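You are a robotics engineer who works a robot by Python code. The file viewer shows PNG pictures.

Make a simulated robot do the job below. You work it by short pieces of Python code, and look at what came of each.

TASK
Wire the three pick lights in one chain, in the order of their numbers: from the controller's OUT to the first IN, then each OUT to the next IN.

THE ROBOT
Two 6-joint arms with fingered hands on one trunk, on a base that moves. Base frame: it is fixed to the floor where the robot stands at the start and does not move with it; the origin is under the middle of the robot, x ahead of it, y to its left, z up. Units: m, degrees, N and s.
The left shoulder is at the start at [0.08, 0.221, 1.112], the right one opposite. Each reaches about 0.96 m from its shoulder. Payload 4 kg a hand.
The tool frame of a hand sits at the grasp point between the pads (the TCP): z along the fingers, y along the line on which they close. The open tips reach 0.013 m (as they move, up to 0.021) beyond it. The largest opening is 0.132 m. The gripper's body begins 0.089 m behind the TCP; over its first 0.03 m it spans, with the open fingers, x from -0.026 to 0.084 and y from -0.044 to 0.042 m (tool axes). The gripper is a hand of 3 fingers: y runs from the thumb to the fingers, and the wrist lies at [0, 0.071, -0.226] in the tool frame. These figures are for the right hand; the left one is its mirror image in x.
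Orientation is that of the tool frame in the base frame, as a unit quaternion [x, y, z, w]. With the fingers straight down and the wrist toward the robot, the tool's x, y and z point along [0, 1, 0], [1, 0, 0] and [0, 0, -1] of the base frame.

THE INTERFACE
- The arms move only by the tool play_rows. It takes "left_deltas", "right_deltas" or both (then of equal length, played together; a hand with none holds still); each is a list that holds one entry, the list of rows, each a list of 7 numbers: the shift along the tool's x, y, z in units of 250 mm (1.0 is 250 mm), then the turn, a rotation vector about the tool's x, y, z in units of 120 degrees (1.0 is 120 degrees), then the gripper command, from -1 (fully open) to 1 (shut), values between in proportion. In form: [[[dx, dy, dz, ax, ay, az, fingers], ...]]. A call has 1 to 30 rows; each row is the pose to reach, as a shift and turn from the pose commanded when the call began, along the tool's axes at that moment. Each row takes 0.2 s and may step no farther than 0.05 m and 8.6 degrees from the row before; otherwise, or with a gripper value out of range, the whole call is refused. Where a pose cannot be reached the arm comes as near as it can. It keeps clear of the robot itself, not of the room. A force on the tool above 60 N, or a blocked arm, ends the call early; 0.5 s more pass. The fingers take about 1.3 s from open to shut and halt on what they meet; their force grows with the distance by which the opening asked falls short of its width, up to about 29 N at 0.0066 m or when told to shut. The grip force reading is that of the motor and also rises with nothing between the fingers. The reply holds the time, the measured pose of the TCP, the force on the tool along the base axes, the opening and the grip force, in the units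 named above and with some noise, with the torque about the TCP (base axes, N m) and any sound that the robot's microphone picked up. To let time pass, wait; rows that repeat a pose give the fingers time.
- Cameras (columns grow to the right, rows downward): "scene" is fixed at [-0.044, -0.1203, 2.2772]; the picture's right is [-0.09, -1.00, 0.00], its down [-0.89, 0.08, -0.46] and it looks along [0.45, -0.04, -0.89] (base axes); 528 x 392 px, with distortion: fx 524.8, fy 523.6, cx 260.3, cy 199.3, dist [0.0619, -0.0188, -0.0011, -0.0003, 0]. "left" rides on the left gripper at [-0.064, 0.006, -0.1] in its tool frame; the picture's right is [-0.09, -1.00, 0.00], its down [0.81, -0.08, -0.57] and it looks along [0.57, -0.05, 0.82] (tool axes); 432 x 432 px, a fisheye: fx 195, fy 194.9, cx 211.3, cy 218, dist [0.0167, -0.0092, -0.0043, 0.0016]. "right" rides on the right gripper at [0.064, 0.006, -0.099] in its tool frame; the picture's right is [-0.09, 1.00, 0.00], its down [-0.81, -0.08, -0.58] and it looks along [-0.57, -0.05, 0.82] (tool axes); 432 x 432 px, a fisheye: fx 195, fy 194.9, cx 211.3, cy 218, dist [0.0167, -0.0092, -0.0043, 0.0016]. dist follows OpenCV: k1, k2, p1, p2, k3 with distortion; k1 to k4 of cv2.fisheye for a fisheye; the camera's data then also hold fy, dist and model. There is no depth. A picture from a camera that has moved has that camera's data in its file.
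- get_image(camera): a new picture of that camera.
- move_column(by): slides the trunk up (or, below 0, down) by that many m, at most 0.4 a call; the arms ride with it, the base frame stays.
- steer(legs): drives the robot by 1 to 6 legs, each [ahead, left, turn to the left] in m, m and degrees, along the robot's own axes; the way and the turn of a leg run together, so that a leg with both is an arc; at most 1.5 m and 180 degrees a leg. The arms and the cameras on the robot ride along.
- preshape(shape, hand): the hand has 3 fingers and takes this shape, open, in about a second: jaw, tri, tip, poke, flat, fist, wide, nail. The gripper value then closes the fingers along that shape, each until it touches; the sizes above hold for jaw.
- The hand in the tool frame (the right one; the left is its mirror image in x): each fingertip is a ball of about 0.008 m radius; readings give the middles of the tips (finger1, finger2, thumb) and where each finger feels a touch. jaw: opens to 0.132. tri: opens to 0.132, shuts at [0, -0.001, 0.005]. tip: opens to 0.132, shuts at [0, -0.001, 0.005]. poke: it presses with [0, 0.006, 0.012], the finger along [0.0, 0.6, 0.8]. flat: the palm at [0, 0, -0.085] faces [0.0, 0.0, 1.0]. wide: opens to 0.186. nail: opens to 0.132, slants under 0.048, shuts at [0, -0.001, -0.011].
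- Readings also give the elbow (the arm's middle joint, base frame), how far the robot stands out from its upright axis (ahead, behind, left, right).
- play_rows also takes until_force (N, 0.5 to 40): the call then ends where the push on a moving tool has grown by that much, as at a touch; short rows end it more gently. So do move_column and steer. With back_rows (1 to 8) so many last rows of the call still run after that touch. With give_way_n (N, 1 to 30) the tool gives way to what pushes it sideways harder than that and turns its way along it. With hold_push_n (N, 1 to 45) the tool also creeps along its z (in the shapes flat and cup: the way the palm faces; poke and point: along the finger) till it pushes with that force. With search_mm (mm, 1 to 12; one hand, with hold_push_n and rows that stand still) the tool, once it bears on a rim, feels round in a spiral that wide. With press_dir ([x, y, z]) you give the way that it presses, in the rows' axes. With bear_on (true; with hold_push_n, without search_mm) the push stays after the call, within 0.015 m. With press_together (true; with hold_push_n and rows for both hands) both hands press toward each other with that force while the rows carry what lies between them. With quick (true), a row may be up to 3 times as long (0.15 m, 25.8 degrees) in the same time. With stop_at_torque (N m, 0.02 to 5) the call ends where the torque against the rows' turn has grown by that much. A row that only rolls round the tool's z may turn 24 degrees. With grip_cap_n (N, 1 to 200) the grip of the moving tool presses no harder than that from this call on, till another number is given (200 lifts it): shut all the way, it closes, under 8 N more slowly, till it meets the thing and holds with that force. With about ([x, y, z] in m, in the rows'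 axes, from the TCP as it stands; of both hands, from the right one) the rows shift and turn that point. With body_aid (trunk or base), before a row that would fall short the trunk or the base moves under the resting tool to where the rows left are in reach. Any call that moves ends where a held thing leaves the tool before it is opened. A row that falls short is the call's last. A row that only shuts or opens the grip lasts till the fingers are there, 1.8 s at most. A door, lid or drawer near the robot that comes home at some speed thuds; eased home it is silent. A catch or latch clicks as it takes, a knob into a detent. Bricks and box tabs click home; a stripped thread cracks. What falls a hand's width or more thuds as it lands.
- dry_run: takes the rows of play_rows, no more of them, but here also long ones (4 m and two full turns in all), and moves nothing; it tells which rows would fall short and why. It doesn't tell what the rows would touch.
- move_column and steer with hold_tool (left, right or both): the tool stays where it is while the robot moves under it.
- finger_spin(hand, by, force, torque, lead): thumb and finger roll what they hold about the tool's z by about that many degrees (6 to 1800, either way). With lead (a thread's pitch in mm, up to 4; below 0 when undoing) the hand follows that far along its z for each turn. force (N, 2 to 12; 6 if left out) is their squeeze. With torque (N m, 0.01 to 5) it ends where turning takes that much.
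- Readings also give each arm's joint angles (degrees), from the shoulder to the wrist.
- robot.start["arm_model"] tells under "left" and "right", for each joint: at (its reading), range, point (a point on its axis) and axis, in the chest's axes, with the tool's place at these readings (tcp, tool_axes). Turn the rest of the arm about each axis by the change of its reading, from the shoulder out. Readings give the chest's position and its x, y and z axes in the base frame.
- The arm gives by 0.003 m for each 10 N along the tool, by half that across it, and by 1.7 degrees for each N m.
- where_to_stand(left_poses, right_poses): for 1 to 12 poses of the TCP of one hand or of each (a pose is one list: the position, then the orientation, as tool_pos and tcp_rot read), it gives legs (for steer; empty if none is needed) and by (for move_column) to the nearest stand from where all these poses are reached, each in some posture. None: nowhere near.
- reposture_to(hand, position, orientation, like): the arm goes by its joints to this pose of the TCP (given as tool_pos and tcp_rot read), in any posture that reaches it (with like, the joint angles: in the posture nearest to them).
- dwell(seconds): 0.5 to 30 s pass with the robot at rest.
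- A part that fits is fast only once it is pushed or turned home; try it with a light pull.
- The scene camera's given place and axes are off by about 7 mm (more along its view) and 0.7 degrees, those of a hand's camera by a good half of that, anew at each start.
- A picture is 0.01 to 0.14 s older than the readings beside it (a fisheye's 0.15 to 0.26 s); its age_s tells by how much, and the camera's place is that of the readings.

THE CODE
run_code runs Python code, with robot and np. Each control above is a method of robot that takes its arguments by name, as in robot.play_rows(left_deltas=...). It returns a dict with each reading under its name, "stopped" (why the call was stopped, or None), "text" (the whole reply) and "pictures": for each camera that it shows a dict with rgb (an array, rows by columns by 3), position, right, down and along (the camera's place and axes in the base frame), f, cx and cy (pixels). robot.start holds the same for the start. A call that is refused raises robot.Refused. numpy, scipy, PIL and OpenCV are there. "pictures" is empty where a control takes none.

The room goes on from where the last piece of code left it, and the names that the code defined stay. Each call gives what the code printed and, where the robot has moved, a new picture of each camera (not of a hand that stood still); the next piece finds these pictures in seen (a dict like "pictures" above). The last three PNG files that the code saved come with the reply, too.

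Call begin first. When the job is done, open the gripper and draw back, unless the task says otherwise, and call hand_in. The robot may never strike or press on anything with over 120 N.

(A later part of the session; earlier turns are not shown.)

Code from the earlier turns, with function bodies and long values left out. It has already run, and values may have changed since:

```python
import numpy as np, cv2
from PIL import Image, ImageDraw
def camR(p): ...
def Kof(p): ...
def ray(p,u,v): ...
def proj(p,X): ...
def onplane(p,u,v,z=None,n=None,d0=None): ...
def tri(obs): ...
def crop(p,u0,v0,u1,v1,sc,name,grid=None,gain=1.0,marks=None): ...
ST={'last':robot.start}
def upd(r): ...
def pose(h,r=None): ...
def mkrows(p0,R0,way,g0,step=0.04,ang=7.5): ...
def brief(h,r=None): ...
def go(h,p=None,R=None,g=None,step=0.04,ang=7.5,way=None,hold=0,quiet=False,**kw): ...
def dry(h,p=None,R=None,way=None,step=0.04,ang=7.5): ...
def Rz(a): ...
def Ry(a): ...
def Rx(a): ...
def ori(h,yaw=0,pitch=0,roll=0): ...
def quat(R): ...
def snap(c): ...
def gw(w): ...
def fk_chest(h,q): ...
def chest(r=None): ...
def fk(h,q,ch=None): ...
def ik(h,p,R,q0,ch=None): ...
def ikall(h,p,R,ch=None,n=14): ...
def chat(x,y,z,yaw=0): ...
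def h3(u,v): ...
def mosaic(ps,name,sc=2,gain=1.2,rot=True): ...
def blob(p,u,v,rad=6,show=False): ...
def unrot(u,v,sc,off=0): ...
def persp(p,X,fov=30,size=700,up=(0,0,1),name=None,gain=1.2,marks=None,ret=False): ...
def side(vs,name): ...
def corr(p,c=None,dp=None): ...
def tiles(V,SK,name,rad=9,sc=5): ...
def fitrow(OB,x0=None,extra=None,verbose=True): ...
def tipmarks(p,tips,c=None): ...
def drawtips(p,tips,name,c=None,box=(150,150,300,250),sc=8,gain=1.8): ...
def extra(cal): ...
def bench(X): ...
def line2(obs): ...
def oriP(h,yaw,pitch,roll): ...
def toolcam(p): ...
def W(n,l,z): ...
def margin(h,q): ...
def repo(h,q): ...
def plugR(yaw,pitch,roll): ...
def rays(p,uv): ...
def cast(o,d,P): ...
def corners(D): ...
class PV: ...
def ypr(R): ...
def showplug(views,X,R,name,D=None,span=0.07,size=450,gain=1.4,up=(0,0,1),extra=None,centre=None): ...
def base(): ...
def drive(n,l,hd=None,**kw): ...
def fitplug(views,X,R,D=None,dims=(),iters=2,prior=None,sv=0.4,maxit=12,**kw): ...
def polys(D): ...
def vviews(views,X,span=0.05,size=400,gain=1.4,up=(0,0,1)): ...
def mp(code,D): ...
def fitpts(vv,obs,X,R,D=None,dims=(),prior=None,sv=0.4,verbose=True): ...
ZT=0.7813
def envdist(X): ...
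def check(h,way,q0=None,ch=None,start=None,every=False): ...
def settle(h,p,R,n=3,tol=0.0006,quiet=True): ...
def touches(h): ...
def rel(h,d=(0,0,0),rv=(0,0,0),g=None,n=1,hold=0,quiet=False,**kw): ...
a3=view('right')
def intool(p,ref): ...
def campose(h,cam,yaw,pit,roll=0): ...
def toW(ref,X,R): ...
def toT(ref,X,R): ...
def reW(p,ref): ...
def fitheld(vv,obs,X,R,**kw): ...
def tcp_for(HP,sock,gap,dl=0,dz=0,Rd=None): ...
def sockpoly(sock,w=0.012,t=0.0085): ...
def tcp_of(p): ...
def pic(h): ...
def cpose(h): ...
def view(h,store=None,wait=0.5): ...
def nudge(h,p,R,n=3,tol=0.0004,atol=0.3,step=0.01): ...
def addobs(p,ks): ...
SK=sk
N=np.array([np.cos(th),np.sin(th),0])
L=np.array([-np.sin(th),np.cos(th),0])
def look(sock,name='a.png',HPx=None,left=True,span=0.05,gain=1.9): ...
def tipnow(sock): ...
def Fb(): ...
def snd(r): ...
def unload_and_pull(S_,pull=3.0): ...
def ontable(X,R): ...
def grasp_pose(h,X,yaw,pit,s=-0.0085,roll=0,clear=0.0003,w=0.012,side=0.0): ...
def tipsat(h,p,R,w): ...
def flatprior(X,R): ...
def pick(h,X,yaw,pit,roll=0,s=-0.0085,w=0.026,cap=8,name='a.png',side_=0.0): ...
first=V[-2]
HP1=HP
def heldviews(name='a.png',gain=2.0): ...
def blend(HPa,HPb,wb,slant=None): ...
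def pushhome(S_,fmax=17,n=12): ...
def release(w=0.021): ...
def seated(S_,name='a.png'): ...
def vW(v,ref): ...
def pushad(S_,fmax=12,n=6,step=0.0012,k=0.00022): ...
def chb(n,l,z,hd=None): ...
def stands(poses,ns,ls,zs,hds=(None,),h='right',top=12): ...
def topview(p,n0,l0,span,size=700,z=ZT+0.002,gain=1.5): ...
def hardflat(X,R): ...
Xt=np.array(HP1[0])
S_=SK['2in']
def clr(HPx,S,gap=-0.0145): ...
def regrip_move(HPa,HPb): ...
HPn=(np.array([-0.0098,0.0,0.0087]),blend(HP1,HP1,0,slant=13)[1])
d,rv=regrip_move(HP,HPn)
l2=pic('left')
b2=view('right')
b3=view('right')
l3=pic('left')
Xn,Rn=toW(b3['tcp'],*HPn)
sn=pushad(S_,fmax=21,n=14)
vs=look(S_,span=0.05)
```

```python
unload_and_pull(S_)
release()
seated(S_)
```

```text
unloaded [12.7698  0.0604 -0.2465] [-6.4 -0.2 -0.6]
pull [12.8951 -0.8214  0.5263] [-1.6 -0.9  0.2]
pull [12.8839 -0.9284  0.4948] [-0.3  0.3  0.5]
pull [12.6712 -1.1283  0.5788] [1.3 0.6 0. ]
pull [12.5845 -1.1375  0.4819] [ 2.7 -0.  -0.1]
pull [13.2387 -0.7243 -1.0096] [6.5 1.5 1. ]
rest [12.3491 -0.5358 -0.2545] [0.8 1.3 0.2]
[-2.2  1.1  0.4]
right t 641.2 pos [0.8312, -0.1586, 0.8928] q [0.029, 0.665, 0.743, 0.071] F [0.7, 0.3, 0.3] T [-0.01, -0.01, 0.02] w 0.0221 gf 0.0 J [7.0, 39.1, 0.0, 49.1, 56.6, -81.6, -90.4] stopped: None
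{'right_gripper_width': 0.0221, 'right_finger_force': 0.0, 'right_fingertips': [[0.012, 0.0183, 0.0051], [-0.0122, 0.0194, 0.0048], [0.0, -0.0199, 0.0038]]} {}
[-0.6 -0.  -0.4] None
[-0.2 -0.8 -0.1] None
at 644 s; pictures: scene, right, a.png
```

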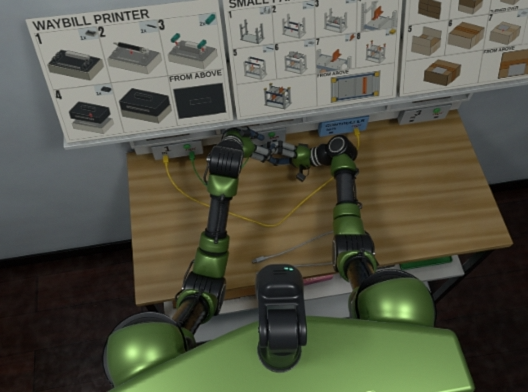

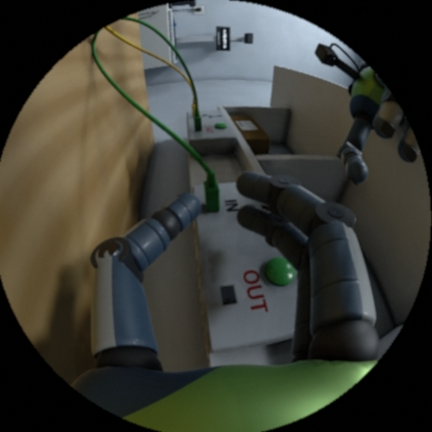

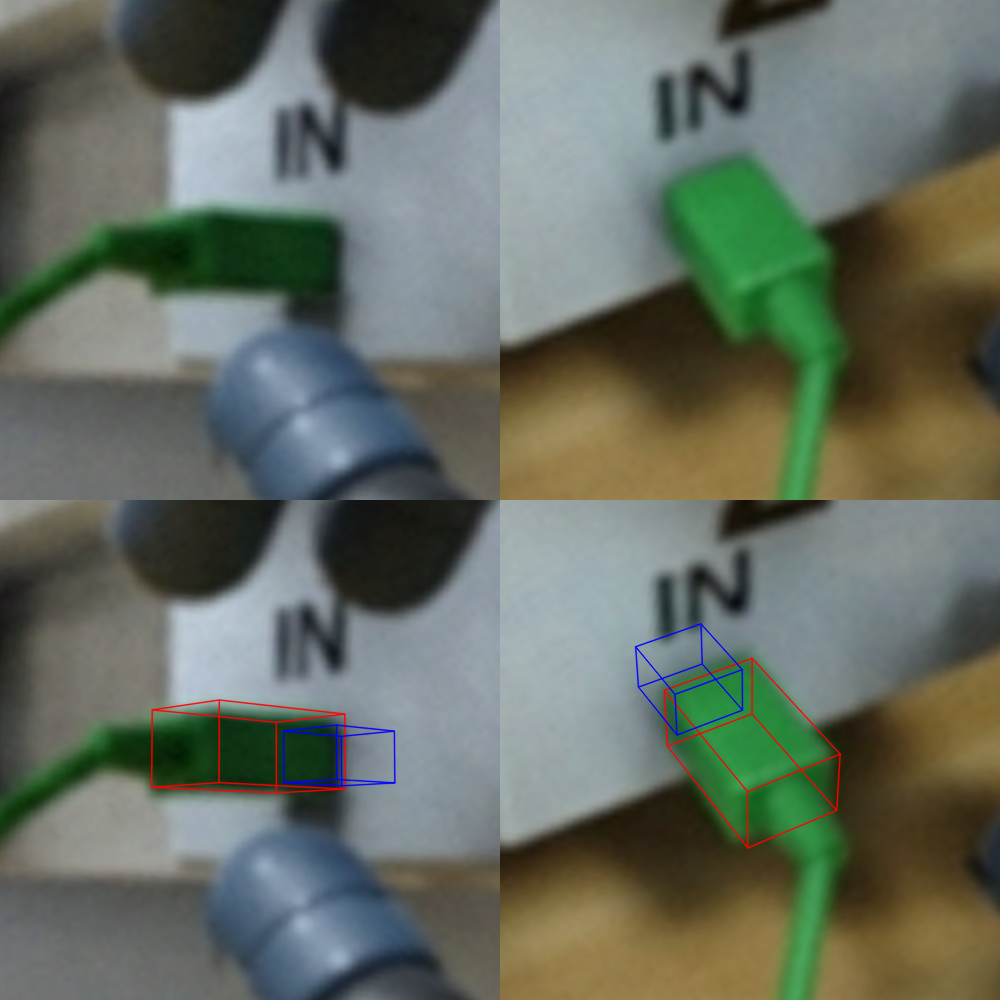

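```python
rel('right',-0.012*N,n=2,quiet=True)
pl,Rl=pose('left')
pc,Rc=campose('left',W(-0.23,0.40,0.925),-65,75)
w=[(pl-0.08*N+0.02*L,Rl,None),(pc,Rc,None)]
check('left',w); go('left',way=w,quiet=True); l1=view('left')
pc2,Rc2=campose('left',W(-0.31,0.30,0.90),-45,75)
check('left',[(pc2,Rc2,None)]); print(bench(pc2))
pr,Rr=pose('right'); Wr=pr+Rr@[0,.071,-.226]; print('wrist',bench(Wr))
pts=fk('right',np.array(ST['last']['right_joint angles']))[2]; print([np.round(bench(p),3) for p in pts])
side(vviews([corr(l1)],Wr,0.30,800,2.2),'a.png')
```

```text
rows 7 end q [ -22.    5.  114.   11.  -41. -110.] margin 29.057 @3; ikerr -0.000 @6; jump -10.662 @6; wrist 0.125 ledge@0; elbow 0.174 table@1; fore 0.181 table@6; tcp 0.104 face@0; cam 0.115 ledge@0;
rows 3 end q [-47.   3. 113. -50. -52. -55.] margin 31.394 @0; ikerr -0.000 @1; jump -21.791 @0; wrist 0.213 table@2; elbow 0.242 table@0; fore 0.178 table@0; tcp 0.155 table@2; cam 0.097 table@2;
[-0.2327  0.2171  0.9359]
wrist [-0.1084  0.0722  0.9371]
[array([-0.683,  0.174,  1.359]), array([-0.683,  0.175,  1.256]), array([-0.622,  0.164,  1.162]), array([-0.449,  0.133,  0.963]), array([-0.34 ,  0.113,  0.93 ]), array([-0.112,  0.072,  0.939]), array([-0.096,  0.128,  0.901])]
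at 648 s; pictures: scene, right, left, a.png
```

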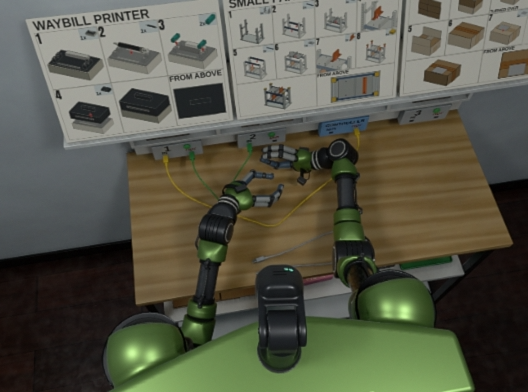

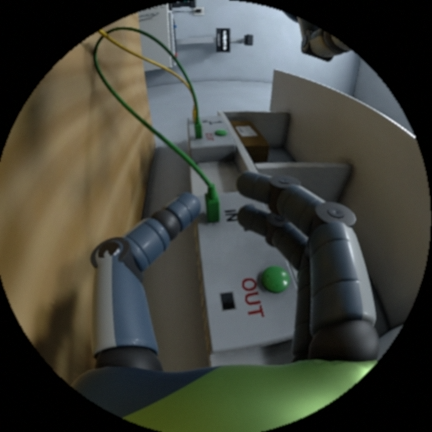

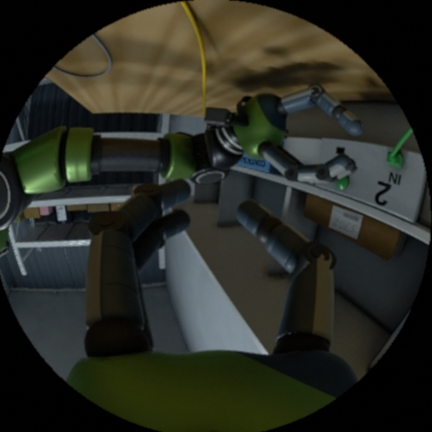

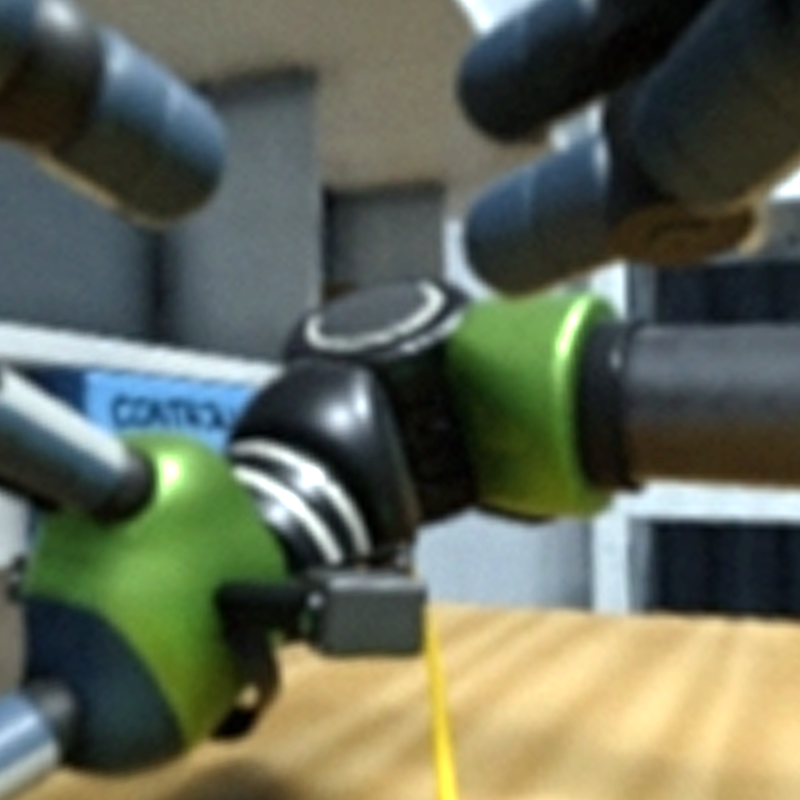

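```python
pl,Rl=pose('left')
wl=[(pl+0.10*L-0.03*N+[0,0,0.02],Rl,None),(W(-0.25,0.62,0.98),oriP('left',-60,50,0),None)]
check('left',wl); go('left',way=wl,quiet=True); brief('left')
XS1=W(-0.347,0.366,ZT+0.00715)
pg,Rg=grasp_pose('right',XS1,105,10)
o=stands([(pg,Rg,[30,10,0,110,20,-70,-150]),(pg+[0,0,0.05],Rg,[30,10,0,110,20,-70,-150])],[-0.765,-0.82],[0.2,0.3,0.395],[1.25,1.32],top=12)
```

```text
rows 9 end q [  23.    6.  134.   35.  -87. -143.] margin 13.220 @7; ikerr -0.000 @0; jump -7.074 @3; wrist 0.245 table@0; elbow 0.222 table@8; fore 0.186 table@0; tcp 0.186 table@0; cam 0.128 table@0;
left t 650.5 pos [0.5777, 0.1055, 0.9824] q [0.783, -0.454, 0.367, 0.214] F [0.3, -0.4, 0.9] T [-0.01, 0.0, 0.01] w 0.03 gf 0.0 J [23.0, 6.3, 0.0, 134.5, 35.1, -88.0, -142.8] stopped: None
33.0 (-0.765, 0.2, 1.32, None) 0.267 [ -50.    8.   99.  -19.  -71. -136.] [ -50.   10.  105.  -18.  -78. -139.]
29.0 (-0.82, 0.2, 1.32, None) 0.293 [ -44.   14.   91.  -16.  -67. -141.] [ -44.   16.   97.  -15.  -75. -143.]
26.2 (-0.765, 0.2, 1.25, None) 0.216 [ -49.   11.  107.  -18.  -81. -140.] [ -49.   15.  111.  -18.  -89. -142.]
26.2 (-0.82, 0.2, 1.25, None) 0.244 [ -44.   17.   99.  -15.  -78. -144.] [ -44.   20.  104.  -15.  -85. -146.]
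23.2 (-0.765, 0.3, 1.32, None) 0.289 [ -39.   -2.  111.  -12.  -70. -147.] [ -39.    0.  117.  -12.  -78. -149.]
20.7 (-0.765, 0.3, 1.25, None) 0.234 [ -39.    1.  119.  -11.  -81. -150.] [ -39.    5.  124.  -11.  -90. -151.]
18.9 (-0.82, 0.3, 1.32, None) 0.308 [ -34.    4.  103.   -9.  -68. -152.] [ -34.    7.  110.   -8.  -76. -153.]
17.3 (-0.82, 0.3, 1.25, None) 0.256 [ -34.    8.  112.   -8.  -79. -154.] [ -34.   11.  116.   -8.  -87. -155.]
10.7 (-0.765, 0.395, 1.32, None) 0.322 [ -25.  -10.  119.   -3.  -68. -161.] [ -25.   -8.  125.   -2.  -77. -161.]
10.1 (-0.765, 0.395, 1.25, None) 0.262 [ -25.   -6.  127.   -2.  -80. -161.] [ -25.   -2.  133.   -2.  -90. -162.]
7.3 (-0.82, 0.395, 1.25, None) 0.274 [ -22.    1.  119.    0.  -80. -165.] [ -22.    5.  124.    0.  -89. -165.]
7.3 (-0.82, 0.395, 1.32, None) 0.331 [ -22.   -2.  111.    0.  -68. -165.] [ -22.    0.  117.    0.  -76. -165.]
at 650 s; pictures: scene, left
```

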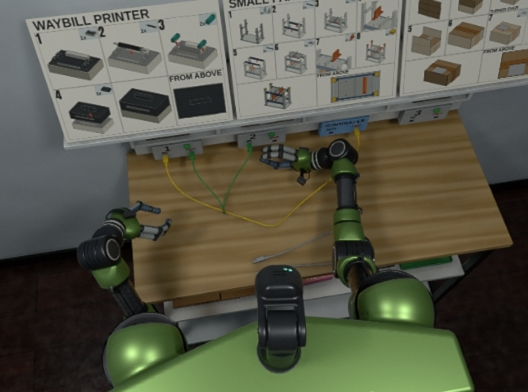

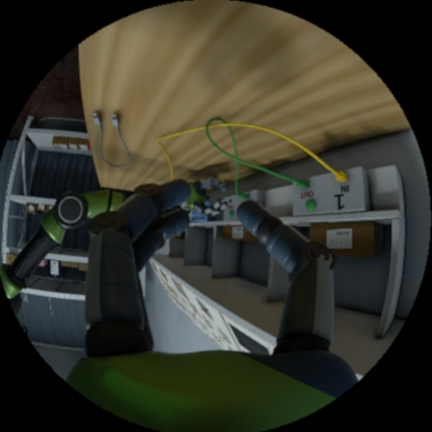

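```python
pr,Rr=pose('right')
go('right',pr-0.07*N-0.01*L+[0,0,0.015],Rr,step=0.02,quiet=True)
r=upd(robot.move_column(by=float(1.32-chest()[0][2]),hold_tool='both')); print(r['stopped'],r['chest position'])
w=[(W(-0.20,0.29,0.90),oriP('right',50,12,55),None),(W(-0.28,0.30,0.88),oriP('right',70,10,20),None)]
check('right',w); go('right',way=w,step=0.03,ang=6,quiet=True)
drive(-0.80,0.25,hd=base()[1],hold_tool='right'); brief('right'); brief('left')
w=[(W(-0.345,0.37,0.86),oriP('right',100,5,0),None)]
check('right',w); go('right',way=w,step=0.03,ang=6)
V=[]; a=view('right',V)
Image.fromarray(np.hstack([topview(corr(a),-0.37,0.33,0.12,600),topview(corr(a),-0.3,0.25,0.4,600)])).save('a.png')
```

```text
None [0.088, -0.161, 1.3166]
rows 14 end q [ -11.    9.  114.   -6. -103. -140.] margin 2.437 @7; ikerr -0.000 @4; jump -6.447 @8; wrist 0.058 ledge@7; elbow 0.220 table@10; fore 0.160 ledge@7; tcp 0.099 table@13; cam 0.093 table@0;
base [-0.802   0.2522] 5.7 None [0.597, 0.29, 0.408, 0.317]
right t 661.0 pos [0.5753, -0.2124, 0.8801] q [-0.548, 0.814, 0.19, -0.029] F [0.0, 0.7, 0.4] T [0.04, 0.03, 0.0] w 0.0221 gf 0.1 J [-27.7, 20.6, 0.0, 98.9, -11.9, -100.5, -125.4] stopped: None
left t 661.0 pos [0.5554, -0.0388, 0.9819] q [0.784, -0.453, 0.367, 0.214] F [0.4, -0.7, 0.0] T [-0.02, -0.01, -0.01] w 0.03 gf 0.0 J [22.9, -0.3, 0.0, 129.4, 35.9, -78.4, -149.7] stopped: None
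rows 5 end q [ -45.   12.  106.  -22.  -84. -142.] margin 17.695 @0; ikerr -0.000 @4; jump -3.609 @4; wrist 0.201 ledge@0; elbow 0.253 table@0; fore 0.257 table@4; tcp 0.079 table@4; cam 0.160 table@2;
right t 663.9 pos [0.5065, -0.1529, 0.8591] q [0.765, -0.643, -0.033, -0.028] F [0.0, -0.6, 0.3] T [-0.04, 0.0, 0.0] w 0.0221 gf 0.0 J [-45.0, 11.6, 0.0, 106.7, -21.9, -83.7, -141.9] stopped: None
at 664 s; pictures: scene, right, left, a.png
```

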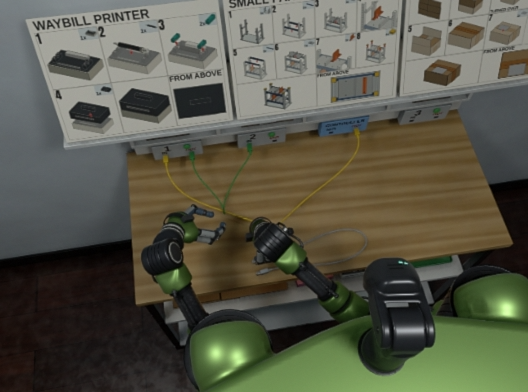

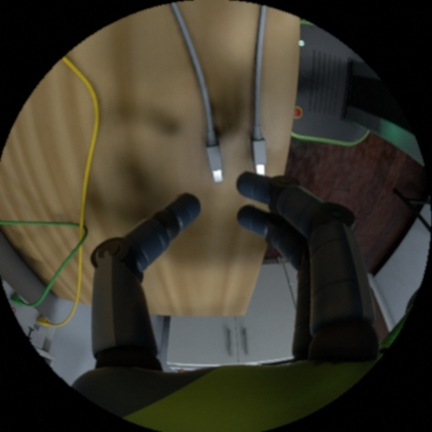

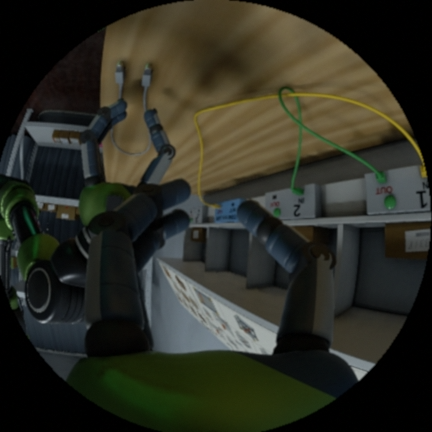

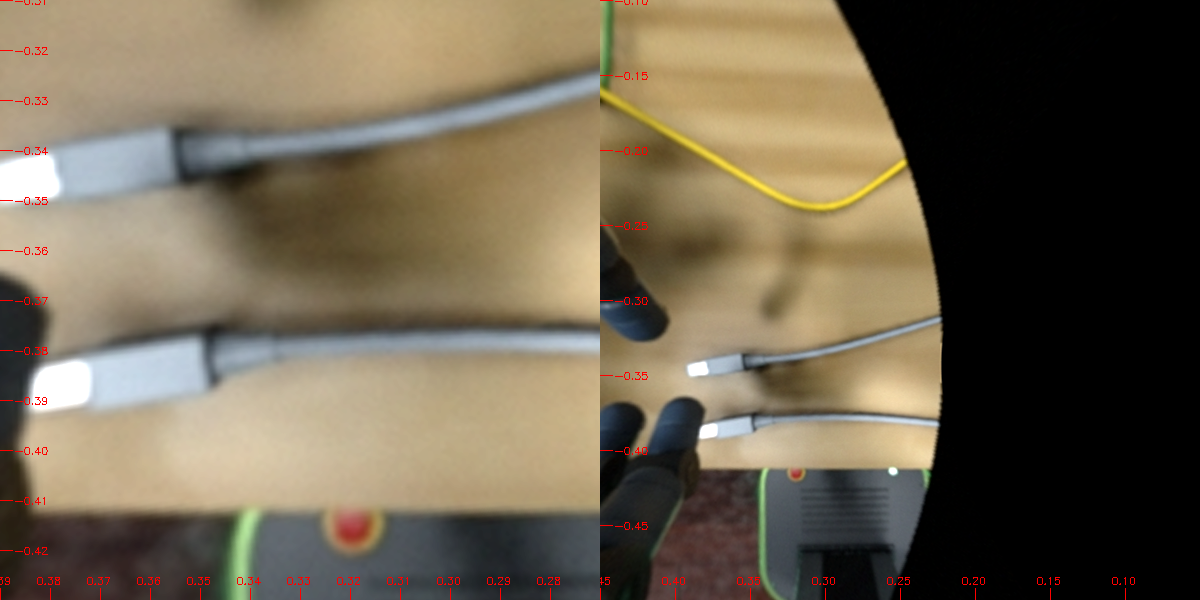

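```python
pl,Rl=pose('left')
wl=[(W(-0.27,0.62,1.0),oriP('left',-55,50,0),None)]
check('left',wl); go('left',way=wl,quiet=True)
XS1=W(-0.3425,0.363,ZT+0.00715); yaw=103
pg,Rg=grasp_pose('right',XS1,yaw,10,s=-0.0085)
go('right',pg+Rg@[0,0,-0.020],Rg,gw(0.022),step=0.015,ang=5,hold=2)
b=view('right',V)
showplug([corr(a),corr(b)],XS1,plugR(yaw,0,90),'a.png',span=0.07,size=560,gain=1.5)
```

```text
rows 4 end q [  40.   12.  118.   44.  -85. -156.] margin 15.599 @3; ikerr -0.000 @0; jump -4.659 @0; wrist 0.303 ledge@3; elbow 0.279 table@3; fore 0.287 table@0; tcp 0.205 table@0; cam 0.197 table@0;
right t 667.6 pos [0.5114, -0.1689, 0.8159] q [0.781, -0.619, -0.067, -0.055] F [1.0, 0.6, -0.5] T [-0.01, 0.02, 0.0] w 0.0221 gf 0.0 J [-40.3, 6.2, 0.0, 105.5, -14.4, -73.1, -144.2] stopped: None
at 668 s; pictures: scene, right, left, a.png
```

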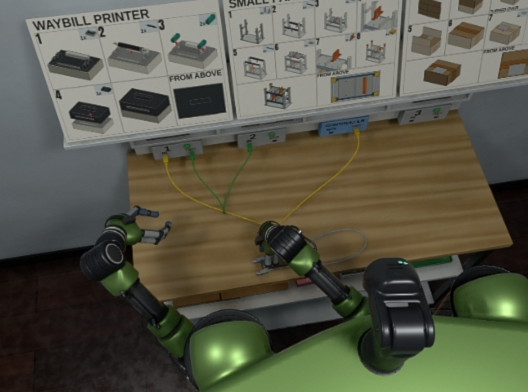

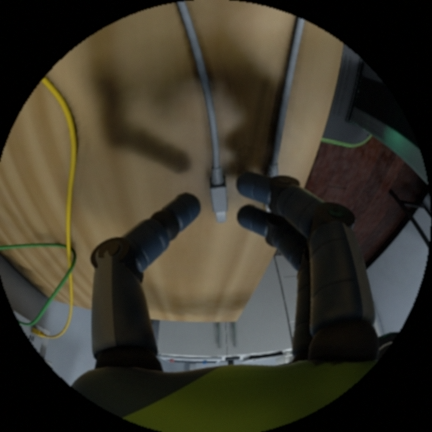

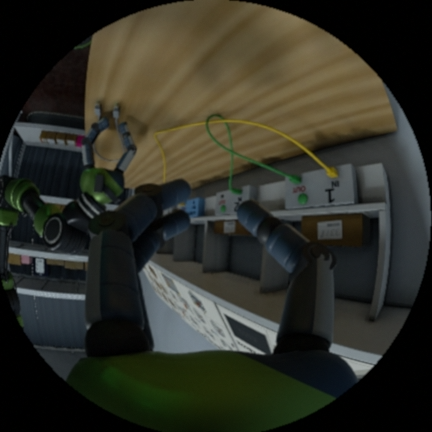

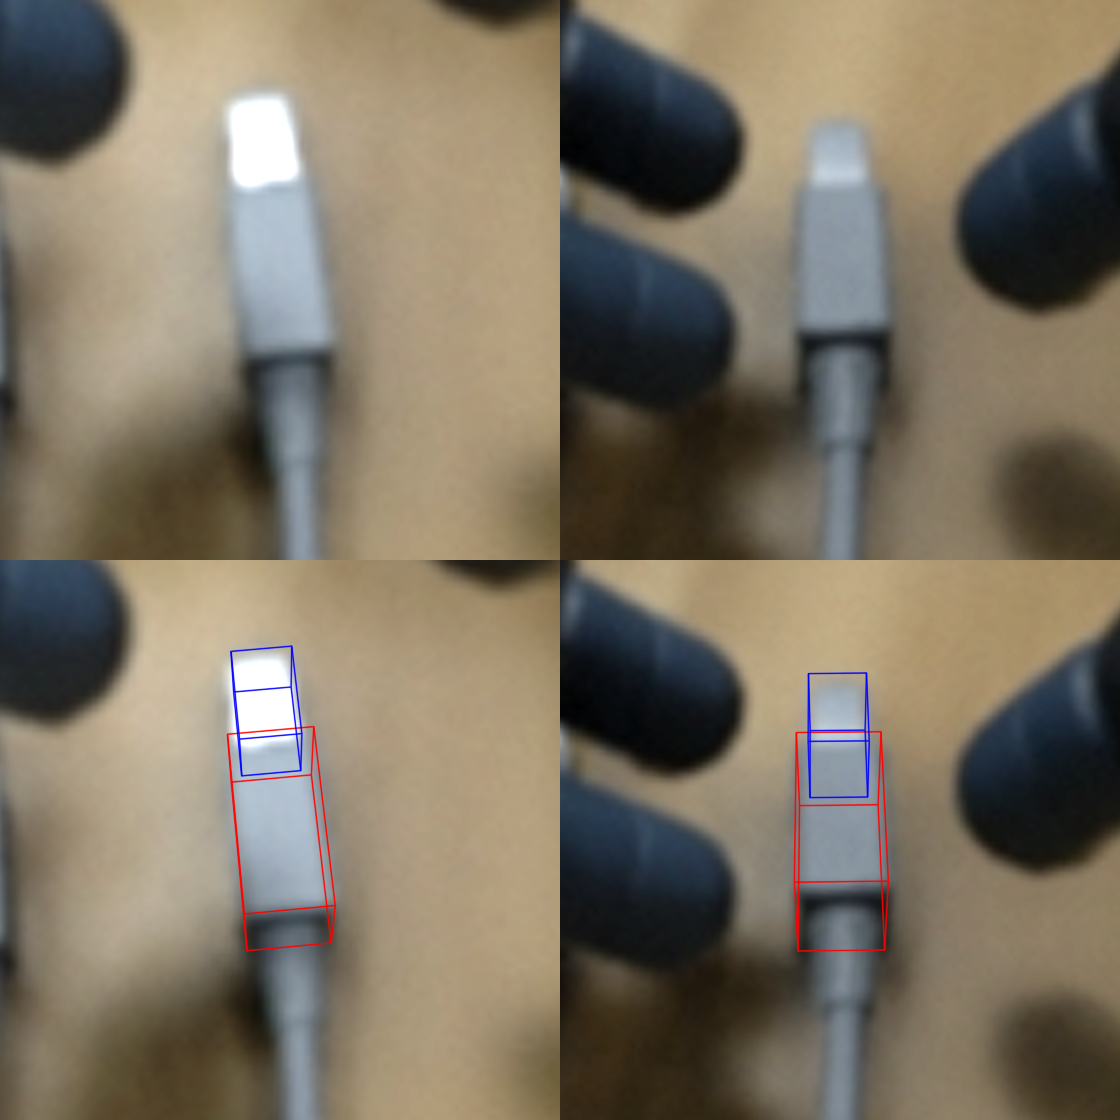

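```python
ax=Rz(yaw)@[1,0,0]; XS1=XS1-0.0016*ax
b3=pick('right',XS1,yaw+3,10,s=-0.0085,w=0.022)
side(vviews([toolcam(first),toolcam(b3)],Xt,0.06,500,1.7,up=(0,0,-1)),'a.png')
```

```text
right t 672.3 pos [0.5114, -0.1668, 0.7977] q [0.796, -0.599, -0.069, -0.05] F [0.3, -1.3, 0.7] T [0.0, 0.0, 0.02] w 0.0221 gf 0.0 J [-39.8, 5.9, 0.0, 102.6, -12.4, -69.5, -146.8] stopped: stopped in row 9 (right hand): the force on the tool changed by as much as was asked; the commanded pose now lies on the row's line, as far along as the tool got
planned [ 0.5119 -0.1679  0.7971]
{'right_gripper_width': 0.0221, 'right_finger_force': 0.0, 'right_fingertips': [[0.012, 0.0183, 0.0051], [-0.0122, 0.0194, 0.0048], [0.0, -0.0199, 0.0038]], 'right_touch': [[0.0161, 0.0181, 0.0144], None, None]} {}
at 673 s; pictures: scene, right, a.png
```

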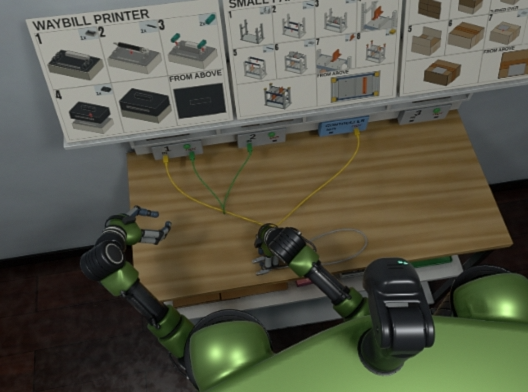

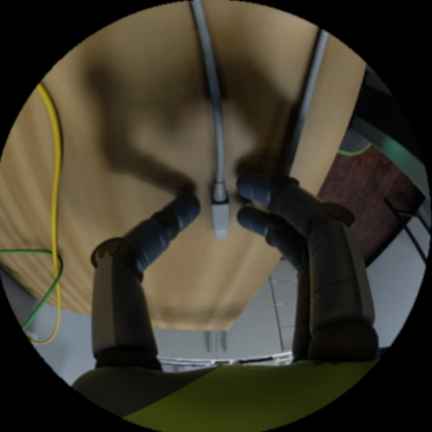

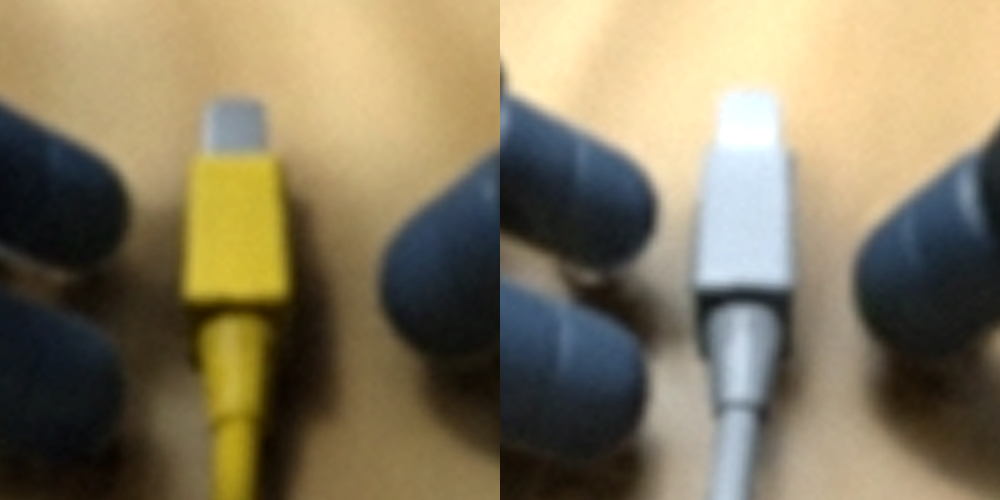

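```python
rel('right',np.array([0,0,0.0013])+0.0013*ax,n=2,hold=1,quiet=True)
r=rel('right',[0,0,-0.004],n=8,until_force=2.8); touches('right'); b3=view('right'); print(ST['last']['right_wrist_force'])
r=rel('right',g=1.0,hold=3,grip_cap_n=8); touches('right'); b4=view('right')
side(vviews([toolcam(first),toolcam(b3),toolcam(b4),toolcam(a3)],Xt,0.06,400,1.6,up=(0,0,-1)),'a.png')
```

```text
right t 675.7 pos [0.5111, -0.1669, 0.7963] q [0.796, -0.599, -0.069, -0.05] F [-0.1, 0.1, 1.6] T [0.0, 0.02, -0.03] w 0.0217 gf 0.1 J [-39.9, 6.1, 0.0, 102.5, -12.5, -69.4, -146.7] stopped: stopped in row 8 (right hand): the force on the tool changed by as much as was asked; the commanded pose now lies on the row's line, as far along as the tool got
{'right_gripper_width': 0.0217, 'right_finger_force': 0.1, 'right_fingertips': [[0.012, 0.0183, 0.0051], [-0.0122, 0.0194, 0.0048], [0.0, -0.0199, 0.0038]], 'right_touch': [[0.0164, 0.018, 0.0133], None, None]} {}
[0.2, -1.0, 2.2]
right t 677.7 pos [0.5113, -0.1665, 0.7961] q [0.796, -0.599, -0.069, -0.05] F [0.0, 0.6, 0.0] T [-0.02, 0.03, 0.0] w 0.0073 gf 8.0 J [-39.9, 6.1, 0.0, 102.3, -12.5, -69.4, -146.7] stopped: None
{'right_gripper_width': 0.0073, 'right_finger_force': 8.0, 'right_fingertips': [[0.0122, 0.0118, 0.0045], [-0.012, 0.012, 0.0053], [-0.0005, -0.0116, 0.004]], 'right_touch': [[0.0125, 0.0048, 0.0066], [-0.0111, 0.0064, 0.0048], [-0.0013, -0.0049, 0.0043]]} {}
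at 678 s; pictures: scene, right, a.png
```

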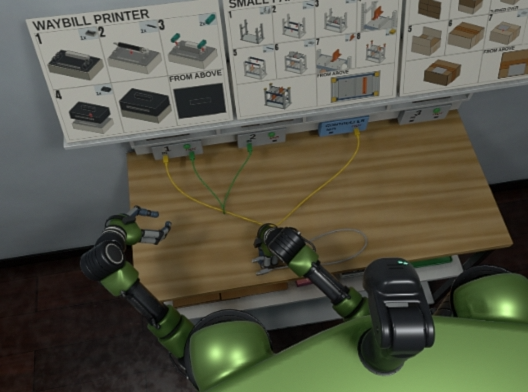

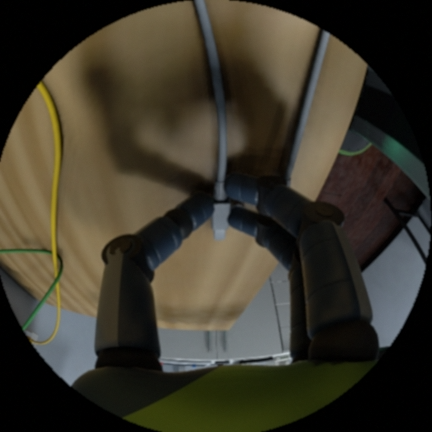

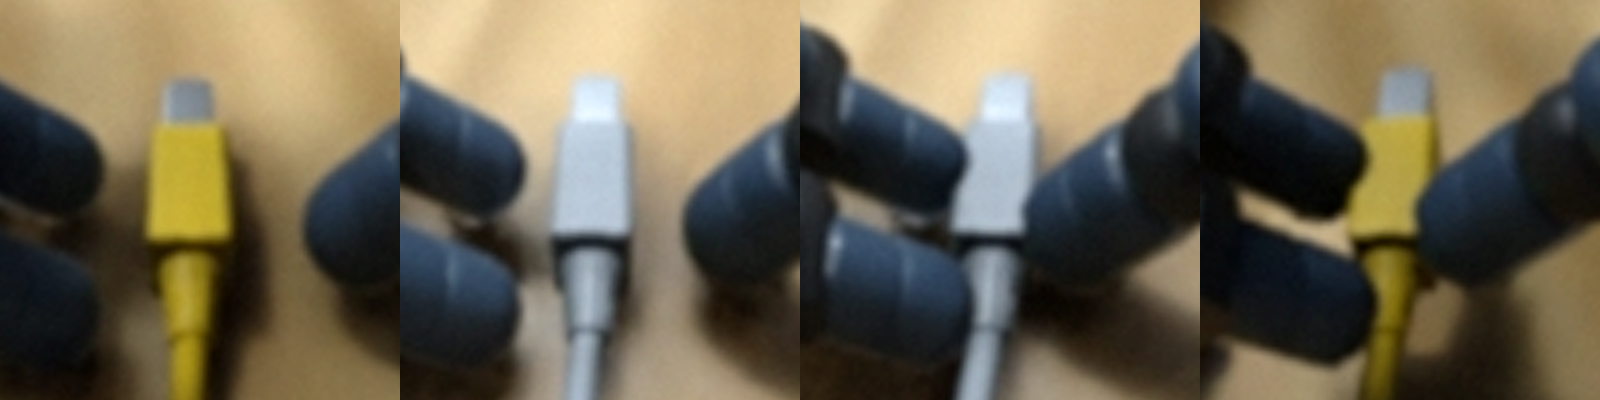

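```python
rel('right',[0,0,0.018],n=4,hold=1,quiet=True)
r=rel('right',g=1.0,hold=4,grip_cap_n=12); touches('right'); b5=view('right')
p0,R0=pose('right'); S_=SK['2out']
ps,Rs=tcp_for(HP1,S_,0.105)
w1=[(p0+[0,0,0.04]+0.02*N-0.01*L,oriP('right',95,10,5),None),(W(-0.25,0.29,0.865),oriP('right',70,12,20),None)]
w2=[(W(-0.19,0.265,0.87),oriP('right',50,15,52),None),(ps+[0,0,0.008],Rs,None)]
check('right',w1); go('right',way=w1,step=0.015,ang=4)
ch=chb(-0.765,0.32,1.32); q,e=ik('right',*pose('right'),np.array(ST['last']['right_joint angles']),ch)
check('right',w2,q0=q,ch=ch); check('right',w2)
b6=view('right')
side(vviews([toolcam(a3),toolcam(b5),toolcam(b6)],Xt,0.06,500,1.6,up=(0,0,-1)),'a.png')
```

```text
right t 683.8 pos [0.5123, -0.1659, 0.8149] q [0.796, -0.599, -0.069, -0.05] F [0.4, 0.0, -0.9] T [0.01, -0.02, -0.01] w 0.0061 gf 11.9 J [-39.8, 6.8, 0.0, 104.6, -12.2, -72.2, -147.4] stopped: None
{'right_gripper_width': 0.0061, 'right_finger_force': 11.9, 'right_fingertips': [[0.0122, 0.0118, 0.0045], [-0.012, 0.012, 0.0053], [-0.0005, -0.0116, 0.004]], 'right_touch': [[0.0114, 0.005, 0.0063], [-0.0108, 0.0059, 0.0056], [-0.0005, -0.0051, 0.0035]]} {}
rows 6 end q [ -24.   22.   93.   -9.  -95. -126.] margin 20.406 @5; ikerr -0.000 @5; jump -5.852 @1; wrist 0.153 ledge@5; elbow 0.246 table@5; fore 0.236 table@0; tcp 0.054 table@0; cam 0.126 table@0;
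right t 687.4 pos [0.6057, -0.2219, 0.8653] q [-0.545, 0.814, 0.2, -0.013] F [-1.1, 0.6, -0.3] T [0.04, 0.03, -0.02] w 0.0061 gf 12.0 J [-24.2, 21.7, 0.0, 94.2, -9.5, -95.1, -126.4] stopped: None
rows 14 end q [  9.  22.  67.  57. -88. -93.] margin 11.754 @5; ikerr -0.000 @5; jump -5.319 @6; wrist 0.082 ledge@4; elbow 0.226 table@13; fore 0.165 table@13; tcp 0.085 table@0; cam 0.080 table@13;
rows 14 end q [  2.  27.  60.  57. -81. -91.] margin 16.921 @4; ikerr -0.000 @5; jump -5.320 @5; wrist 0.082 ledge@4; elbow 0.239 table@13; fore 0.169 table@13; tcp 0.085 table@0; cam 0.080 table@13;
at 688 s; pictures: scene, right, a.png
```

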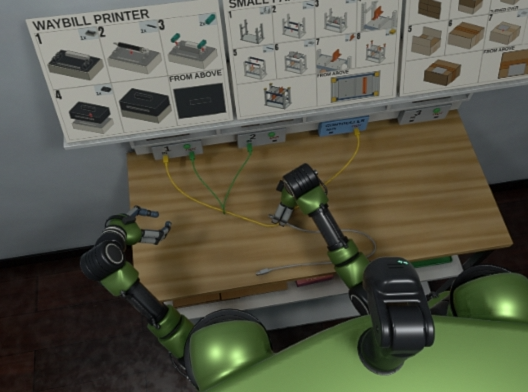

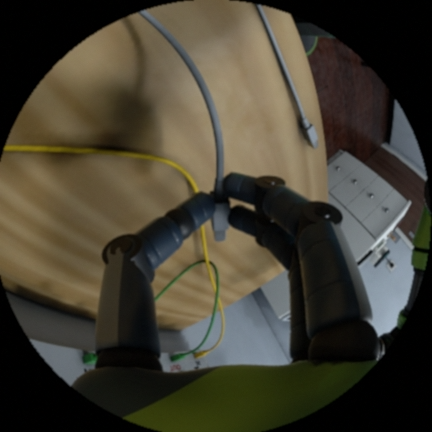

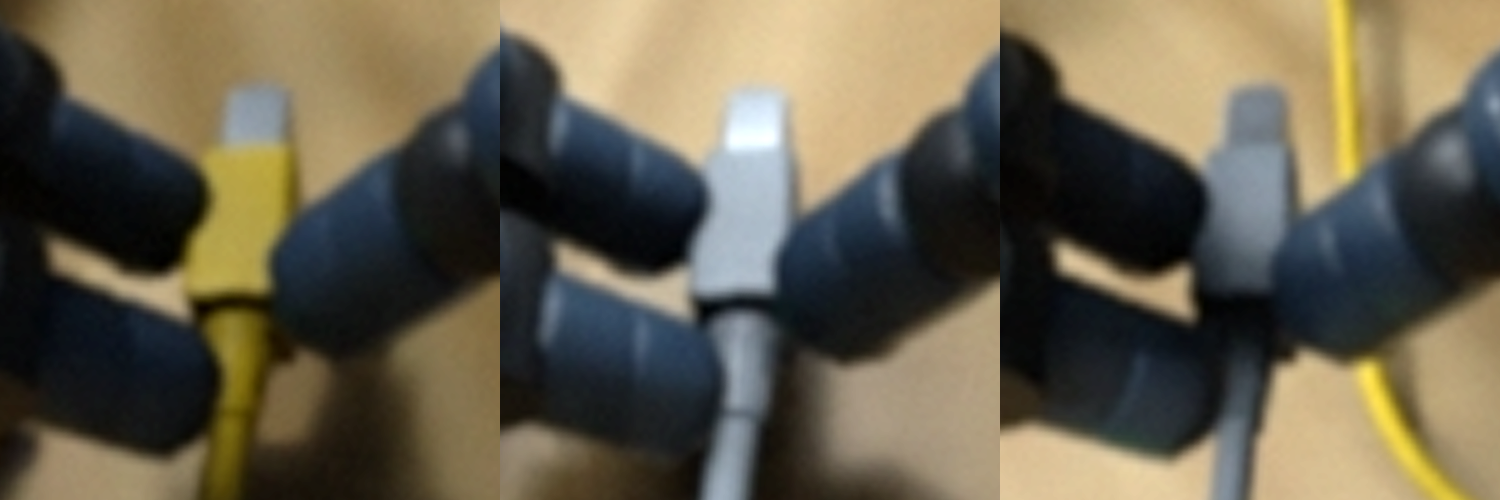

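```python
drive(-0.765,0.32,hd=base()[1],hold_tool='both')
go('right',way=w2,step=0.02,ang=5); touches('right')
r=upd(robot.move_column(by=float(1.28-chest()[0][2]),hold_tool='both')); print(r['stopped'],r['chest position'])
pr,_=pose('right'); pc=pr+0.009*N+0.009*L; hd=Rz(-60)@[1,0,0]
p1,R1=campose('left',pc-0.135*hd+[0,0,0.05],-60,50); p1=p1+0.03*L+[0,0,0.03]; print(bench(p1))
check('left',[(p1+0.05*L+[0,0,0.03],R1,None),(p1,R1,None)])
go('left',p1+0.05*L+[0,0,0.03],R1,quiet=True)
ref,vs,vv,Xw,Rw=heldviews(gain=1.8)
```

```text
base [-0.7659  0.319 ] 5.4 None [0.587, 0.29, 0.47, 0.311]
right t 699.2 pos [0.7203, -0.2495, 0.9019] q [-0.001, 0.664, 0.746, 0.042] F [-0.2, -0.4, -0.4] T [-0.03, 0.03, 0.03] w 0.006 gf 11.7 J [9.3, 20.3, 0.0, 70.9, 56.8, -88.9, -92.0] stopped: None
{'right_gripper_width': 0.006, 'right_finger_force': 11.7, 'right_fingertips': [[0.0121, 0.0101, 0.0045], [-0.0121, 0.0116, 0.0056], [-0.0005, -0.0116, 0.004]], 'right_touch': [[0.0113, 0.0049, 0.0085], [-0.01, 0.0065, 0.0046], [-0.0001, -0.0042, 0.0044]]} {}
None [0.0968, -0.2371, 1.2811]
[-0.1331  0.3096  0.9666]
rows 10 end q [ -15.   15.  113.    3.  -68. -121.] margin 13.998 @0; ikerr -0.000 @0; jump -6.647 @0; wrist 0.156 ledge@7; elbow 0.195 table@7; fore 0.253 ledge@7; tcp 0.133 face@7; cam 0.141 ledge@7;
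rows 5 end q [ -24.   26.  104.   -6.  -71. -114.] margin 32.008 @0; ikerr -0.000 @3; jump -5.355 @4; wrist 0.128 ledge@4; elbow 0.195 table@3; fore 0.220 ledge@4; tcp 0.108 face@4; cam 0.123 ledge@4;
at 707 s; pictures: scene, right, left, a.png
```

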